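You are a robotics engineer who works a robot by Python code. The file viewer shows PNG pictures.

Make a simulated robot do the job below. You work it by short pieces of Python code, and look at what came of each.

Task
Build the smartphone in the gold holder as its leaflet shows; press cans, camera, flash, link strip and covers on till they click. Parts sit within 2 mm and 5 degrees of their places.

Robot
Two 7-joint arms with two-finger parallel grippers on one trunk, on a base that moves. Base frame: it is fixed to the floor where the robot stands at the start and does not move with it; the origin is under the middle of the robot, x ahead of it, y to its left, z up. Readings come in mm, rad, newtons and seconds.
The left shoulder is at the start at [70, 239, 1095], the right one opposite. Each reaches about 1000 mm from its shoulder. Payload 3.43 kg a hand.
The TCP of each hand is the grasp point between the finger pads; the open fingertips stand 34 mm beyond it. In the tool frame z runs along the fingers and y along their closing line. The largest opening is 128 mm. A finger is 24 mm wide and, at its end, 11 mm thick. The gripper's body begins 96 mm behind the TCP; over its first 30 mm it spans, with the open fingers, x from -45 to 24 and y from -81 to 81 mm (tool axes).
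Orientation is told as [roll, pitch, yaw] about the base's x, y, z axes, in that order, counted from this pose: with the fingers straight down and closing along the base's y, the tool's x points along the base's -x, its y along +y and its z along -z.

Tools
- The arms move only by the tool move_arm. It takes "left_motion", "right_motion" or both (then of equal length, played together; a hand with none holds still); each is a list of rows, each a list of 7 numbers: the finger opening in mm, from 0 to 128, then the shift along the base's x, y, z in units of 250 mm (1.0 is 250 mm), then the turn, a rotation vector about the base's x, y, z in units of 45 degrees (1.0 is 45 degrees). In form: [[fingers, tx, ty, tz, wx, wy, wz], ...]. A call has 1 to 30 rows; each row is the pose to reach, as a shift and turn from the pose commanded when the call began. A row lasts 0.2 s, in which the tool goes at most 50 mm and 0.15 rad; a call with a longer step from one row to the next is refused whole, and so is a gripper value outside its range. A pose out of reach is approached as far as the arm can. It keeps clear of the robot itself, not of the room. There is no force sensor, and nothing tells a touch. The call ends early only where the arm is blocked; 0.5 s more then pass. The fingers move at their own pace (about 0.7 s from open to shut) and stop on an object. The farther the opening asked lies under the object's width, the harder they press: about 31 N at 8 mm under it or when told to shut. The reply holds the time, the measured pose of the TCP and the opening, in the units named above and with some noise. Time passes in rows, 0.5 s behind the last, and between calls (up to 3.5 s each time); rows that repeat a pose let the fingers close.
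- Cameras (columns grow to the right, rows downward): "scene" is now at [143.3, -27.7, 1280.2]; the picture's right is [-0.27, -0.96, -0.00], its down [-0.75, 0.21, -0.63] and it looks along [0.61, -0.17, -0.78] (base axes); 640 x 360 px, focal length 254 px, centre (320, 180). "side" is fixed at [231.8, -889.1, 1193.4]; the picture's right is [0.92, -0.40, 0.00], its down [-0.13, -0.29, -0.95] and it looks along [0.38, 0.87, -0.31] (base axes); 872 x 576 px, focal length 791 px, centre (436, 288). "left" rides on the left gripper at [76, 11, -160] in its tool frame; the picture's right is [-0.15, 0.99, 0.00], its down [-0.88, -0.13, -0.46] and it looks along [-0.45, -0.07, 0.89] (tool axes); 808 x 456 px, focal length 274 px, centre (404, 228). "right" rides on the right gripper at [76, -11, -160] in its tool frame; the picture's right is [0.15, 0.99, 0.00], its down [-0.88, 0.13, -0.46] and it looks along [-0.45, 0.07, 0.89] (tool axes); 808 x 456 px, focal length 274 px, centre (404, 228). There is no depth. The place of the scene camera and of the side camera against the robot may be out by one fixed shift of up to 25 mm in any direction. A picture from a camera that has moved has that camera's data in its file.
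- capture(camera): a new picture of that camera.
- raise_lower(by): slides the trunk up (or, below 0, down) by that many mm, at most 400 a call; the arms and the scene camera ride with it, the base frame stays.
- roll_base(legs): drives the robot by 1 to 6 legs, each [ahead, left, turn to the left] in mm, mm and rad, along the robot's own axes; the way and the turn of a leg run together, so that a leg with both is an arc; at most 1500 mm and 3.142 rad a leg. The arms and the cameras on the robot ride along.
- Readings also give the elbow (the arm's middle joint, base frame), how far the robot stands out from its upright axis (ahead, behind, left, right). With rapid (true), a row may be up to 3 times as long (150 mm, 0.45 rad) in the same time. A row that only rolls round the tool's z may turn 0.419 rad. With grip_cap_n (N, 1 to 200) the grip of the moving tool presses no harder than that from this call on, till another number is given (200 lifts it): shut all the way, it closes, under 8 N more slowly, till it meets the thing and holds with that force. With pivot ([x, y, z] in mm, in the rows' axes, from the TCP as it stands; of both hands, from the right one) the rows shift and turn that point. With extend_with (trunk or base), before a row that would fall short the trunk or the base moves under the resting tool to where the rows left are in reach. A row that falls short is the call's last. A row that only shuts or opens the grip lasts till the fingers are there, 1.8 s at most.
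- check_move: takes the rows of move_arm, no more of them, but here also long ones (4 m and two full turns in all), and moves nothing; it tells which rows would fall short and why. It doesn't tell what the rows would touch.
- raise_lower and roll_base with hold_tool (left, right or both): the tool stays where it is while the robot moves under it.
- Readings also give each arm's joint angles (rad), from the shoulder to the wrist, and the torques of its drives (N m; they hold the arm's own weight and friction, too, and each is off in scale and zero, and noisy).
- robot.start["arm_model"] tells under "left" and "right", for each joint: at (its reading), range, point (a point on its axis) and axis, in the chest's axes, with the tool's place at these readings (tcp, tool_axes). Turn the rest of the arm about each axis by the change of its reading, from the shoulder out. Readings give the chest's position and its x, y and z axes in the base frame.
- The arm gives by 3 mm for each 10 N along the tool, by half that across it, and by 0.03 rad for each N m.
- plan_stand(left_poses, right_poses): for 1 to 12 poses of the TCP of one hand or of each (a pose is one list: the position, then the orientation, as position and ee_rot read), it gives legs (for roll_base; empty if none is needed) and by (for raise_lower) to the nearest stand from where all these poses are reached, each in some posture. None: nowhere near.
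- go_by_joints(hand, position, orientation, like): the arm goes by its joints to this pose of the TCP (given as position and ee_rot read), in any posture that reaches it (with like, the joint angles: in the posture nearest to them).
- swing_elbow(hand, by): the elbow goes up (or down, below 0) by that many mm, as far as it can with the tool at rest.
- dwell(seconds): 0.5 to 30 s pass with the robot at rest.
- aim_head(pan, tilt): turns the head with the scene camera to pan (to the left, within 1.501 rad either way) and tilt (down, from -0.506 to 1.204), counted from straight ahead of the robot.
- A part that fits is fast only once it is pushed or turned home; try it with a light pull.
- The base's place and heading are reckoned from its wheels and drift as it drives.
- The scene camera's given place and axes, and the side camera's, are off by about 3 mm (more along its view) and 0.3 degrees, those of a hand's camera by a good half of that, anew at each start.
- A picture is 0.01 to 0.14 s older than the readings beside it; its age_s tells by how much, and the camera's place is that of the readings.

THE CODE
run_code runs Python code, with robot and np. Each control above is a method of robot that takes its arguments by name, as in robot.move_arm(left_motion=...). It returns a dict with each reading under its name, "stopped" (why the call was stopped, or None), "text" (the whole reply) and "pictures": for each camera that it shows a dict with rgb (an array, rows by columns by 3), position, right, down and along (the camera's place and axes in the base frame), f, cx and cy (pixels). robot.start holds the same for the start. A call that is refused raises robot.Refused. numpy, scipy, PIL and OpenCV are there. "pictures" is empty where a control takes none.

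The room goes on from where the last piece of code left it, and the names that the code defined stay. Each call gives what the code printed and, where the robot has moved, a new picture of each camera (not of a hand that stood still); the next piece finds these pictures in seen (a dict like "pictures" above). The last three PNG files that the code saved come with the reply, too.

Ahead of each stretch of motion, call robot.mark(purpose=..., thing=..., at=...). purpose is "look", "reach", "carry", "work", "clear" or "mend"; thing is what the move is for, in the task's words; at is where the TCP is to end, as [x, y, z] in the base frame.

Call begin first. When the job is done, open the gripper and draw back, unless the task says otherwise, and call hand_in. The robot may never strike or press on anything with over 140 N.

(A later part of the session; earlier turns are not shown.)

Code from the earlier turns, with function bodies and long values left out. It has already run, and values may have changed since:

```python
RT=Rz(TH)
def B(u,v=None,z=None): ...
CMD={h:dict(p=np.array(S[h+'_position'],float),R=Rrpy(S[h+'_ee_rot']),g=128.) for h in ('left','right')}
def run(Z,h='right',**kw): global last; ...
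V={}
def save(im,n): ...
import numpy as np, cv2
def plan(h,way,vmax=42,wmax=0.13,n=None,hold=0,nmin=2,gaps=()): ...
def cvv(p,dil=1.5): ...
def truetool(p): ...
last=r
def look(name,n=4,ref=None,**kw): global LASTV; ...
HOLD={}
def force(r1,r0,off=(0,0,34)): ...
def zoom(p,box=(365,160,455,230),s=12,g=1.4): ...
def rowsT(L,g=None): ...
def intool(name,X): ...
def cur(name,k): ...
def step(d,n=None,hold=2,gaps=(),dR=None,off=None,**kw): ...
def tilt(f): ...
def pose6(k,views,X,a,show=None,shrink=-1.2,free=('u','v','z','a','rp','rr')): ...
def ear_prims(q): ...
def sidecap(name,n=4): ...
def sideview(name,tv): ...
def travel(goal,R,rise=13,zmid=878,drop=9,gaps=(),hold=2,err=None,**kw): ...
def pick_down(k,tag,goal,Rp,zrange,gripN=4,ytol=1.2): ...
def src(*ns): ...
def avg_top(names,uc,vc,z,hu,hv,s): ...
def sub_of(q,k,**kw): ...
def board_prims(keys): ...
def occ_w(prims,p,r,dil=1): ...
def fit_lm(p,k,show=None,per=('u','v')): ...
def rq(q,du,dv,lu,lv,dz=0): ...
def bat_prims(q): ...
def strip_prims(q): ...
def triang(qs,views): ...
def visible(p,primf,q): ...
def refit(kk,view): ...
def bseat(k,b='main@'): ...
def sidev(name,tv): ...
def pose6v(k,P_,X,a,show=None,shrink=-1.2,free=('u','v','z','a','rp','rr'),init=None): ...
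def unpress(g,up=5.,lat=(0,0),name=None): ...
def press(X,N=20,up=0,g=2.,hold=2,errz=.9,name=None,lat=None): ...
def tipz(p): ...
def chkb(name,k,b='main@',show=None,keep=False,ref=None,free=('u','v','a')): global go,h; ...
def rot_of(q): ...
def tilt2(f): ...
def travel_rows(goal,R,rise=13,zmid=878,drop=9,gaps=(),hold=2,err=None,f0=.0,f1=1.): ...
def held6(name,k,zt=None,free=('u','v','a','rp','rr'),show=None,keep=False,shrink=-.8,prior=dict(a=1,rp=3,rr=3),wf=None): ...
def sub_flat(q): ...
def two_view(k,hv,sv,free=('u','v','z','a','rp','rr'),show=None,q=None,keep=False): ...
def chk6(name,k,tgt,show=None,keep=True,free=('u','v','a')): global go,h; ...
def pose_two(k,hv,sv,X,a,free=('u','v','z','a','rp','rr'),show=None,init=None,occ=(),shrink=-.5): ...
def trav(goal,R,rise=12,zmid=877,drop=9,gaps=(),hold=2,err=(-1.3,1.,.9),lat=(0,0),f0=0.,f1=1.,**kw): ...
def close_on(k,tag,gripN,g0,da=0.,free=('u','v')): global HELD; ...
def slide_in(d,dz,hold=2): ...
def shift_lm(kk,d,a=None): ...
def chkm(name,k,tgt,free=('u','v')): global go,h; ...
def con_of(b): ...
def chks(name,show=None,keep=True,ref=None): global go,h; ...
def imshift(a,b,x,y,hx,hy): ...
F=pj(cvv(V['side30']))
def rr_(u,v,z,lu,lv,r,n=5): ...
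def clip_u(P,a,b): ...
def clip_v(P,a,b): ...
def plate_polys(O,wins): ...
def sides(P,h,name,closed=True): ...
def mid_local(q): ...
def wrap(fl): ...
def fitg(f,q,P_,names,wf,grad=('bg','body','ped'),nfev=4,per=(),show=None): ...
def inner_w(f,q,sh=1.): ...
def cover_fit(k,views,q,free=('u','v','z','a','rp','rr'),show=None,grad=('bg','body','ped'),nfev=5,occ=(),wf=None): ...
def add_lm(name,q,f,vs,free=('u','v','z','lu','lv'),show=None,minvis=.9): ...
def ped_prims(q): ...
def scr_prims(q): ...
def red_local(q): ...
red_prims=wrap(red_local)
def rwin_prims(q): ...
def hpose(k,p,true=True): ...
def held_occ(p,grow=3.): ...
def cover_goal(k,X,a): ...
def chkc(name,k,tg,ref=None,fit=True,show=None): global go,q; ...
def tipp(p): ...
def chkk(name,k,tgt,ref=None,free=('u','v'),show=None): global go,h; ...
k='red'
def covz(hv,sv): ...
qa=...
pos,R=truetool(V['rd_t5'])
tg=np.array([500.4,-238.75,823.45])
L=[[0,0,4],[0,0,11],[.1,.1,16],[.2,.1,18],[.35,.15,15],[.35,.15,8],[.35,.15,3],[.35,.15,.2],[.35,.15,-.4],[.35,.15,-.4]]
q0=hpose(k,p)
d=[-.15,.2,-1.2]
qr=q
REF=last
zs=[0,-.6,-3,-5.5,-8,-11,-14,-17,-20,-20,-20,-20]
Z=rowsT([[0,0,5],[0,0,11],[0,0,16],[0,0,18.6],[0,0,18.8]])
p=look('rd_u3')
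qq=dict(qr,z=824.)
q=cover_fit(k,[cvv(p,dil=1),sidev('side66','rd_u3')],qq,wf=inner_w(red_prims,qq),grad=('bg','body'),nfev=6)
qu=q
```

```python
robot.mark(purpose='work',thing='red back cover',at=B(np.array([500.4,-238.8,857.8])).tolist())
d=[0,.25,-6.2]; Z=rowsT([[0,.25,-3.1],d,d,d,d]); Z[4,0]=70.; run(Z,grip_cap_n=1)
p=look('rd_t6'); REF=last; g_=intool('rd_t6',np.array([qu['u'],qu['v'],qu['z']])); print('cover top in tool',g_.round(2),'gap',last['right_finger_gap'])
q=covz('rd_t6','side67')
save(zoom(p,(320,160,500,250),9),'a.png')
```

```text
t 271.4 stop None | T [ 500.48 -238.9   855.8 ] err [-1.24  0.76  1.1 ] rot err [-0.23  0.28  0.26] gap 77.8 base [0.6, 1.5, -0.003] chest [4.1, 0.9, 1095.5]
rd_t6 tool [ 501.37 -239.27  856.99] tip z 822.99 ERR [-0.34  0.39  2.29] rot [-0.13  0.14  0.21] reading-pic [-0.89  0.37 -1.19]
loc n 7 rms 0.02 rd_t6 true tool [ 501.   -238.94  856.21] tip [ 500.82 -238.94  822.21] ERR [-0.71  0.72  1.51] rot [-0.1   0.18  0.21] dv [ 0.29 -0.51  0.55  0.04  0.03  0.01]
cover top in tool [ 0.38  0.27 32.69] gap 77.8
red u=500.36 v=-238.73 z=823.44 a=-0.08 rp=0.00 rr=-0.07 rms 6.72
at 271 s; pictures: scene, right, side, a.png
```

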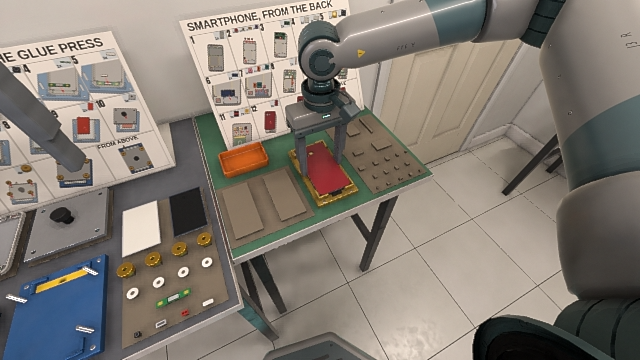

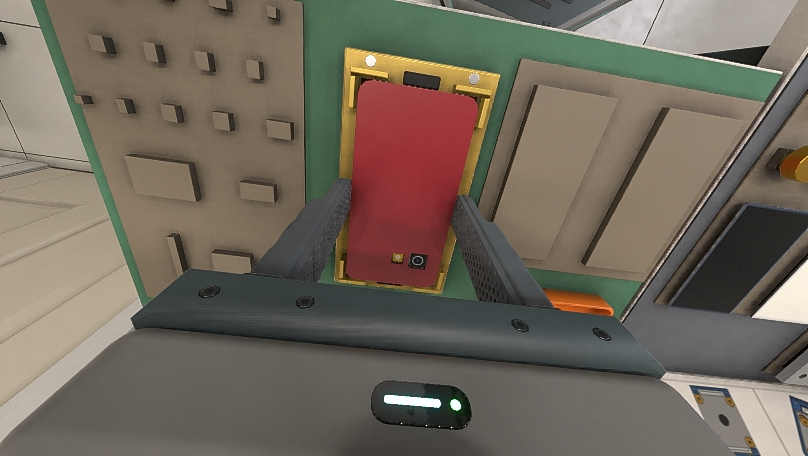

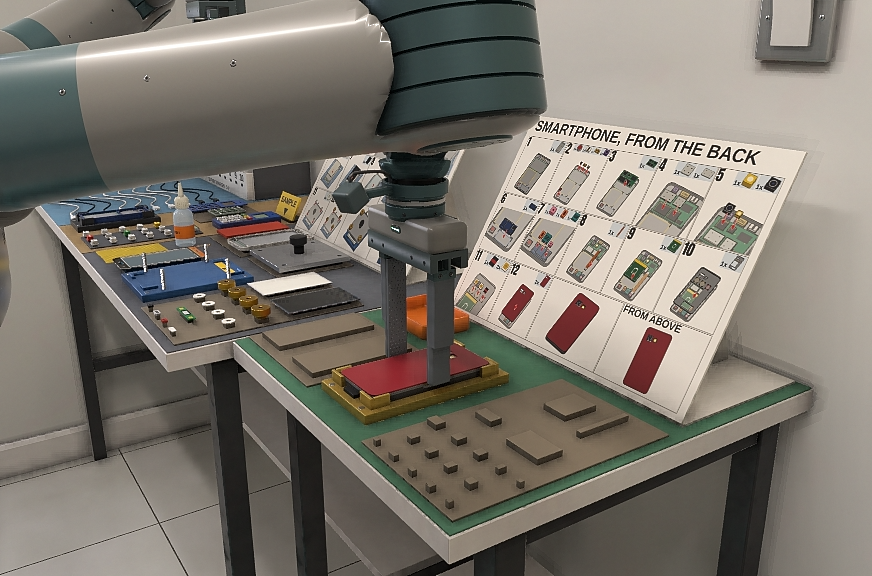

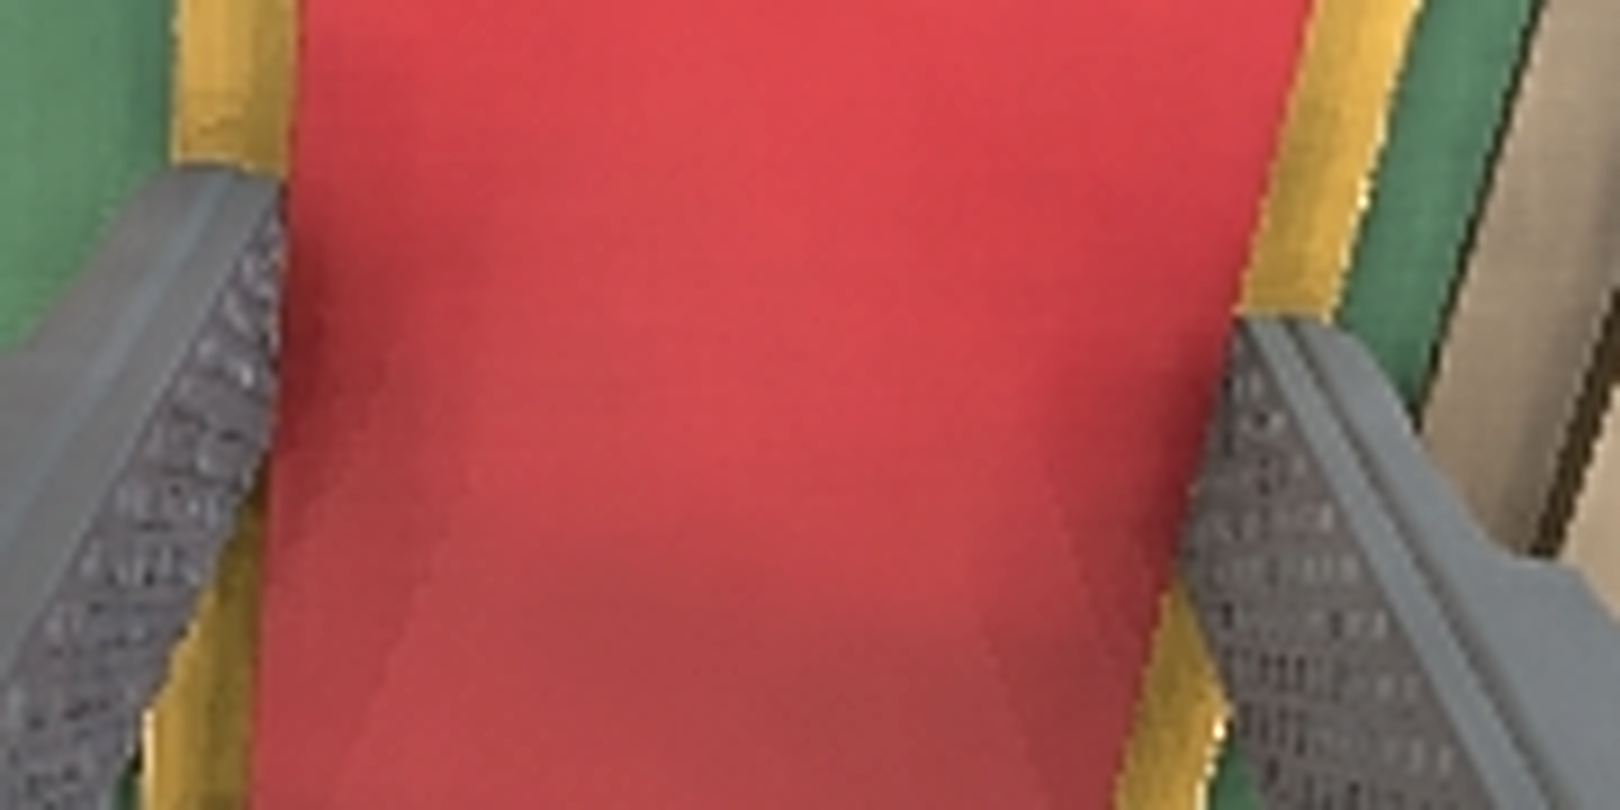

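```python
run(rowsT([[0,0,.8],[0,0,1.5],[0,0,2.2],[0,0,2.2]]))
p=look('rd_t7'); print('F',force(last,REF)[0].round(1),'gap',last['right_finger_gap']); q=covz('rd_t7','side68')
print(intool('rd_t7',np.array([q['u'],q['v'],q['z']])).round(2))
save(np.vstack([cv2.resize(V[n]['rgb'][330:425,320:520].astype(np.uint8),None,fx=8,fy=8,interpolation=cv2.INTER_CUBIC) for n in ['side67','side68']]),'b.png')
```

```text
t 272.3 stop None | T [ 500.48 -238.9   855.9 ] err [-1.24  0.76 -1.  ] rot err [-0.12  0.28  0.15] gap 77.9 base [0.6, 1.5, -0.003] chest [4.6, 0.9, 1095.4]
rd_t7 tool [ 501.34 -239.35  857.08] tip z 823.08 ERR [-0.37  0.31  0.18] rot [-0.12  0.14  0.2 ] reading-pic [-0.86  0.45 -1.18]
loc n 7 rms 0.03 rd_t7 true tool [ 500.94 -238.98  856.11] tip [ 500.77 -238.98  822.11] ERR [-0.77  0.68 -0.79] rot [-0.11  0.18  0.22] dv [ 0.37 -0.65  0.72  0.03  0.02 -0.01]
F [-0.3 -0.9  6.1] gap 77.9
red u=500.32 v=-238.73 z=823.44 a=-0.06 rp=0.04 rr=-0.05 rms 6.46
[ 0.45  0.25 32.67]
at 272 s; pictures: scene, side, b.png
```

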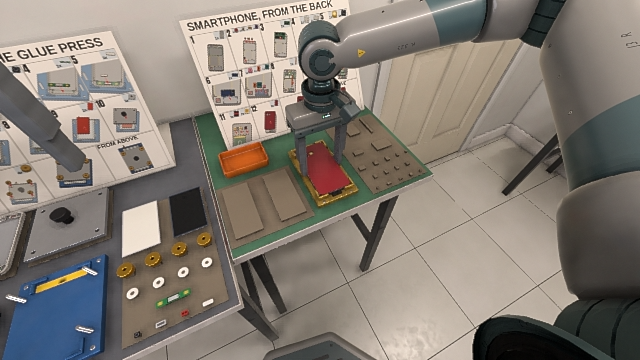

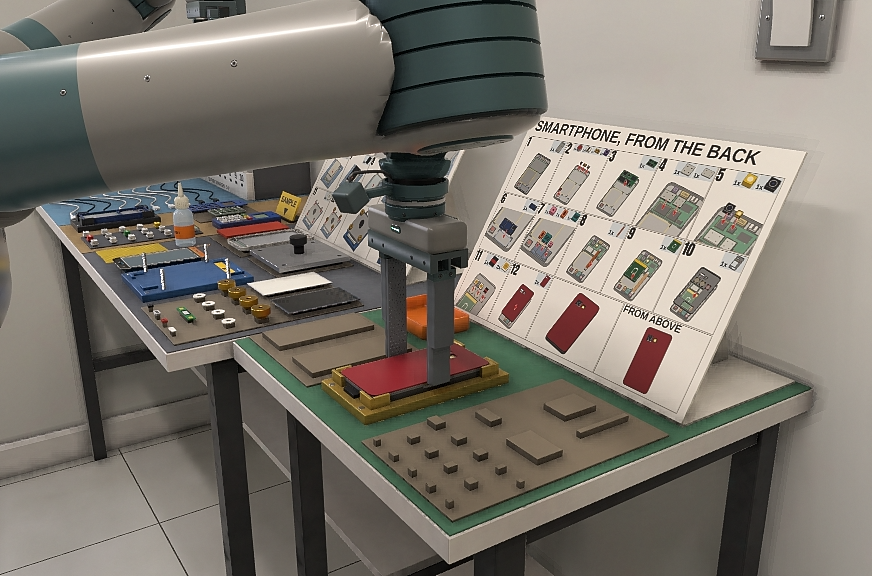

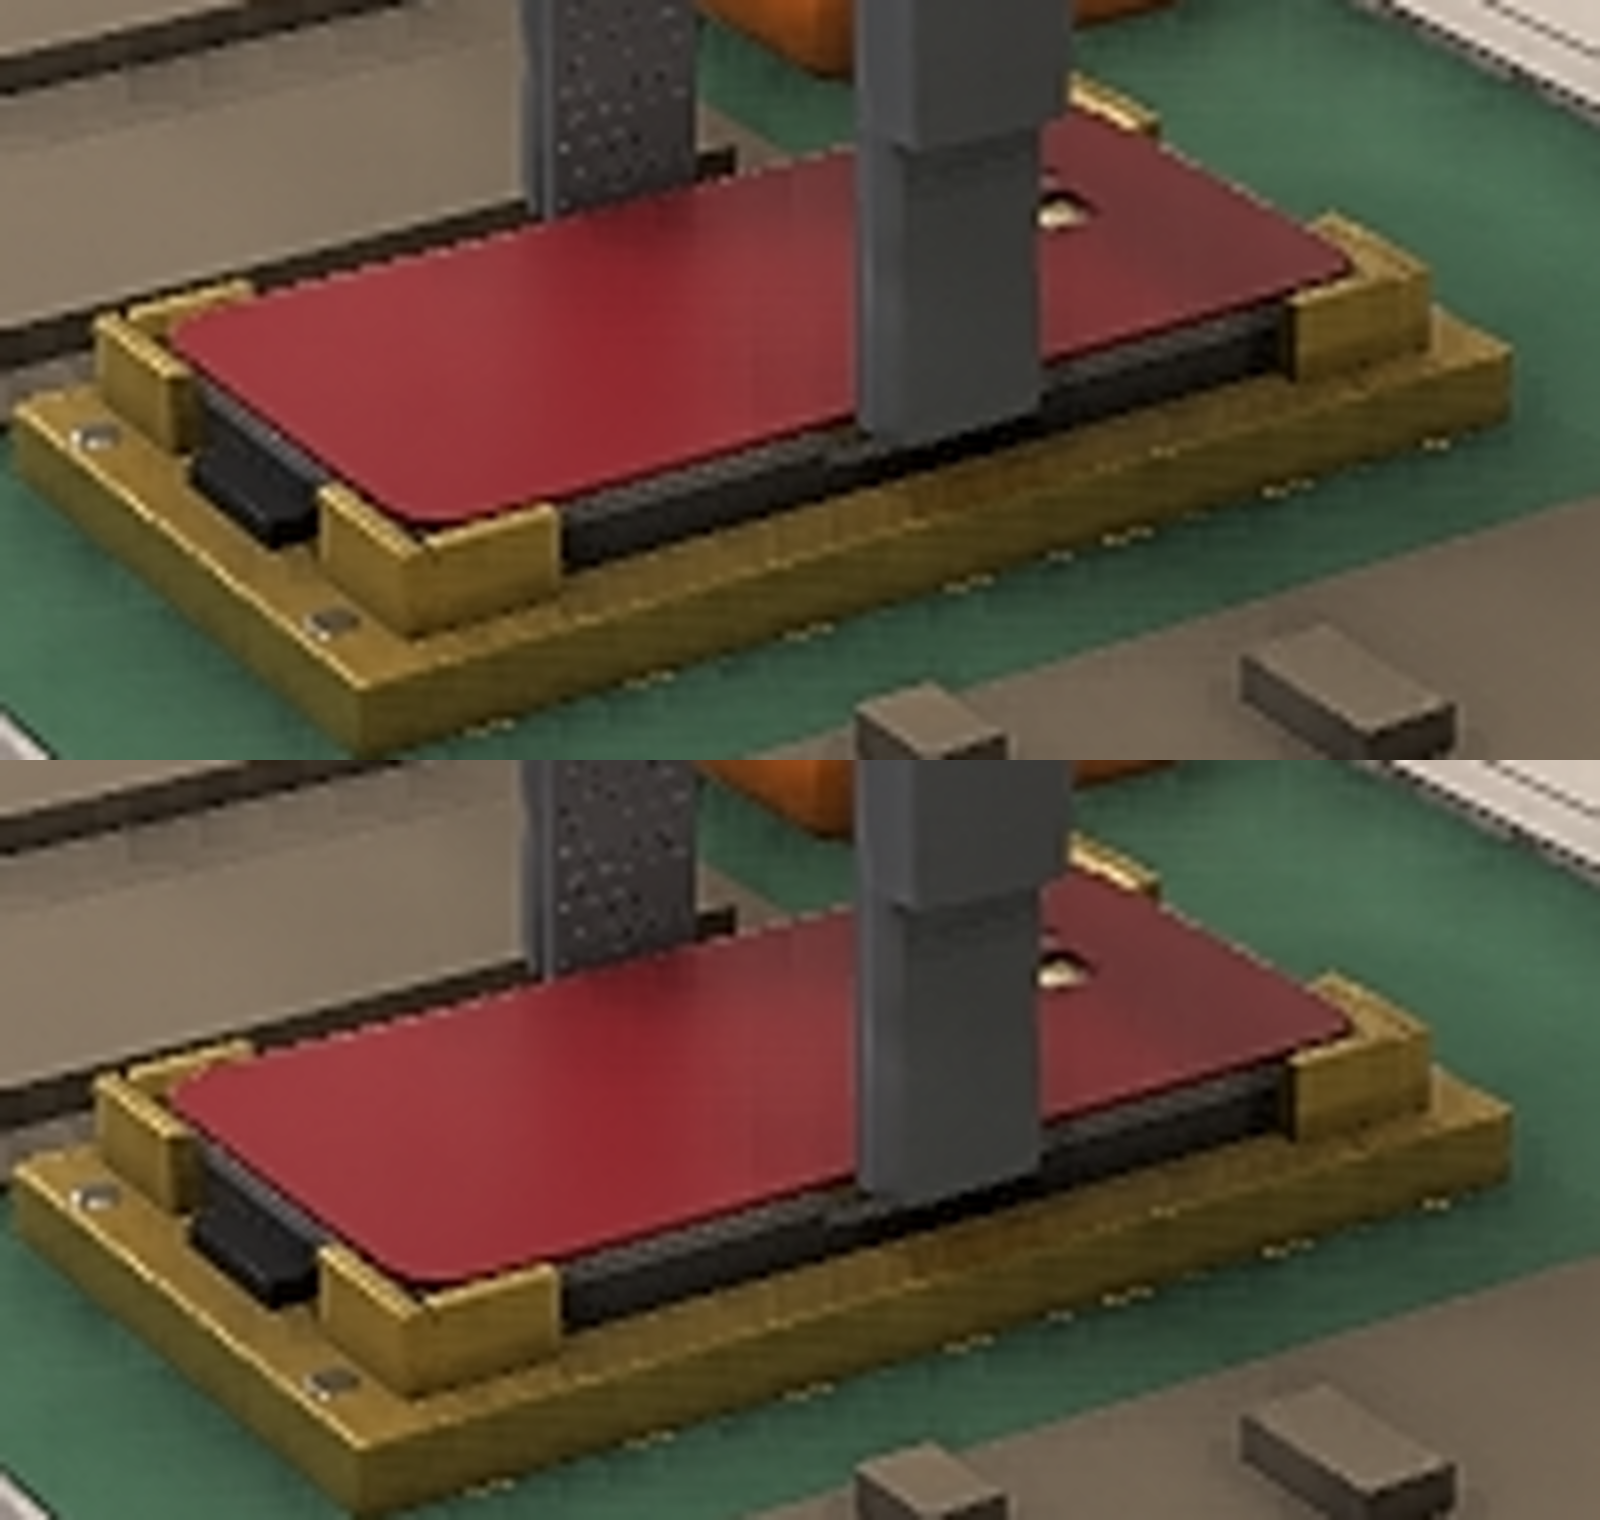

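```python
c=CMD['right']['p']; end=c+B(np.array([-45.,-10.,120.]))
robot.mark(purpose='clear',thing='red back cover',at=end.tolist())
Z=plan('right',[(c+[0,0,22],None),(end,None)],vmax=40); Z[:,0]=100.
Z=np.r_[[[92.,0,0,0,0,0,0]],Z]; run(Z,grip_cap_n=200)
p=look('end'); sidecap('side69',8)
q=cover_fit('red',[cvv(p,dil=1),sidev('side69','end')],qu,wf=inner_w(red_prims,qu),grad=('bg','body'),nfev=6)
for nm,d in [('nearL',[-45,39,0]),('nearR',[-45,-39,0]),('farR',[45,-39,0]),('far',[77,0,0]),('near',[-77,0,0])]:
    x,y=np.round(F(np.array([tg+d]))[0]).astype(int)
    print(nm,x,y,[imshift(V[m]['rgb'],V['side69']['rgb'],x,y,4,3) for m in ['side66','side65']])
save(cv2.resize(V['side69']['rgb'][330:425,320:520].astype(np.uint8),None,fx=8,fy=8,interpolation=cv2.INTER_CUBIC),'b.png')
save(np.hstack([V['side0']['rgb'][170:570,20:820],V['side69']['rgb'][170:570,20:820]]).astype(np.uint8),'a.png')
```

```text
t 274.5 stop None | T [ 456.31 -248.86  978.2 ] err [-0.41  0.8   1.3 ] rot err [-0.17 -0.18  0.2 ] gap 99.6 base [0.6, 1.5, -0.003] chest [3.8, 0.5, 1095.5]
end tool [ 455.01 -248.25  976.99] tip z 942.99 ERR [-1.7   1.41  0.09] rot [-0.07 -0.    0.17] reading-pic [ 1.3  -0.61  1.21]
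loc n 7 rms 0.05 end true tool [ 455.97 -247.9   977.53] tip [ 455.95 -247.84  943.53] ERR [-0.74  1.76  0.63] rot [-0.01 -0.08  0.18] dv [ 0.06  0.87 -0.03 -0.09  0.05  0.02]
red u=500.08 v=-238.71 z=823.55 a=-0.09 rp=0.06 rr=0.06 rms 6.97
nearL 364 364 [(array([-0.01,  0.  ]), 1.3), (array([-0.02,  1.02]), 2.4)]
nearR 399 389 [(array([-0.05,  0.06]), 7.2), (array([0.01, 0.33]), 15.3)]
farR 469 370 [(array([ 0.09, -0.03]), 3.0), (array([-0.  ,  0.45]), 11.9)]
far 472 352 [(array([ 0.01, -0.03]), 4.9), (array([-0.11,  0.99]), 5.5)]
near 355 383 [(array([0.01, 0.01]), 1.0), (array([-0.35,  0.62]), 10.8)]
at 275 s; pictures: scene, right, side, b.png, a.png
```

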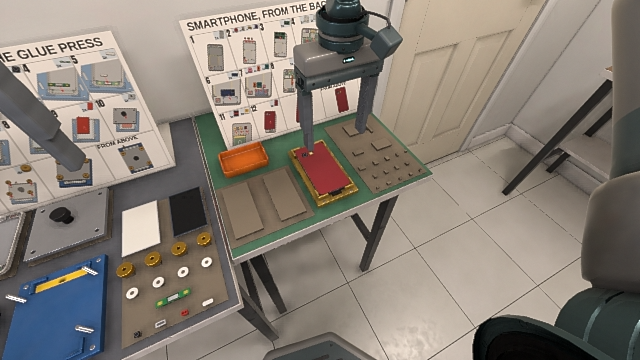

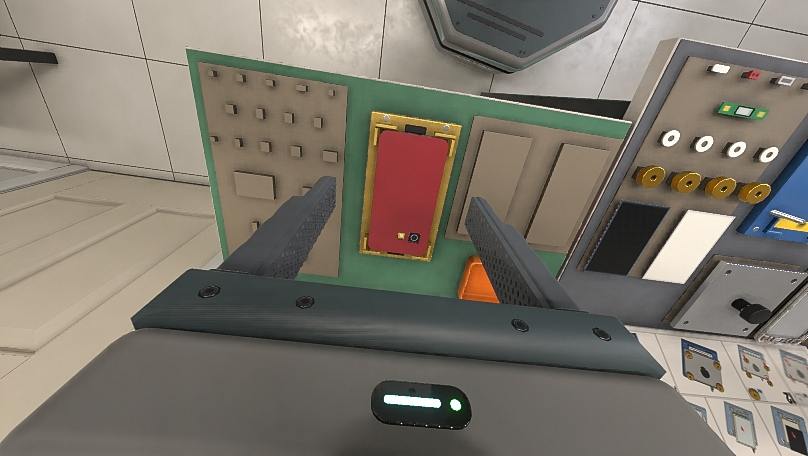

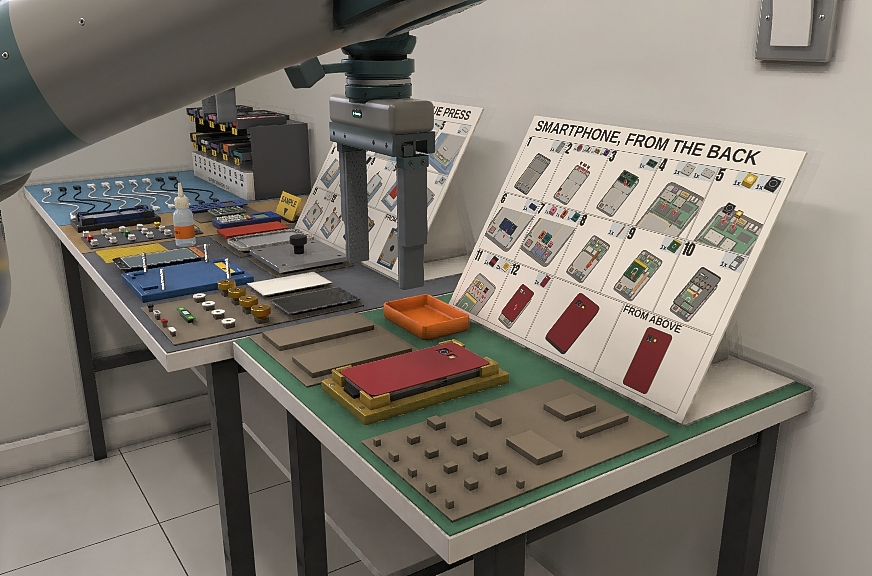

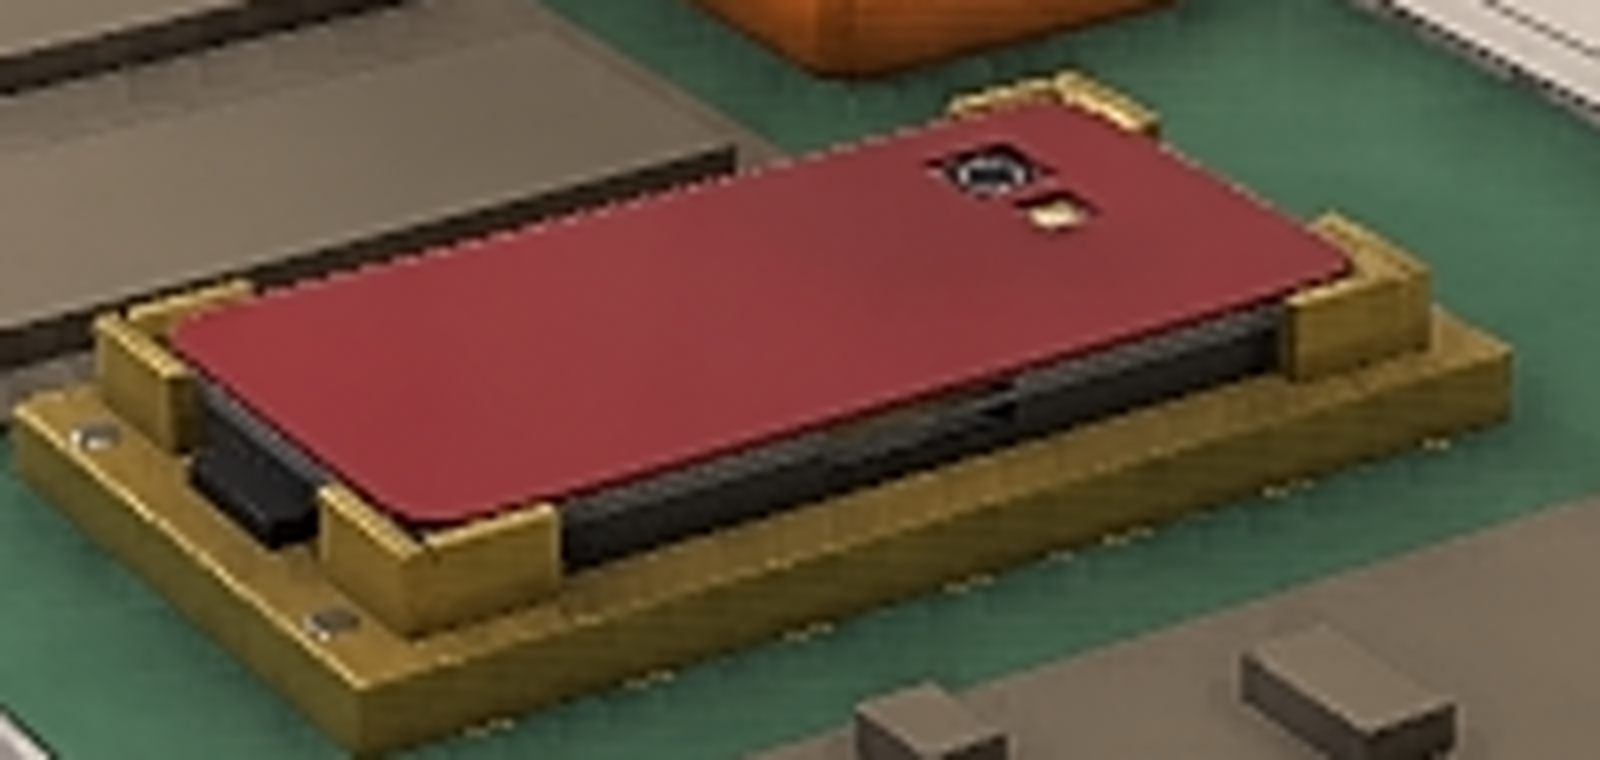

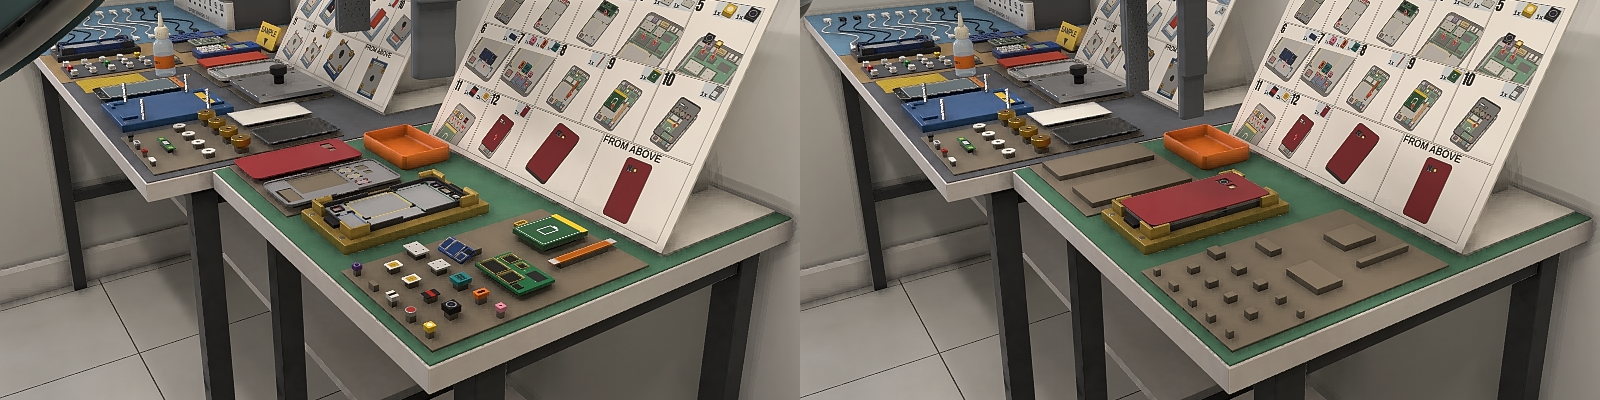

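Request:
hand_in()

```text
Handed in.
```

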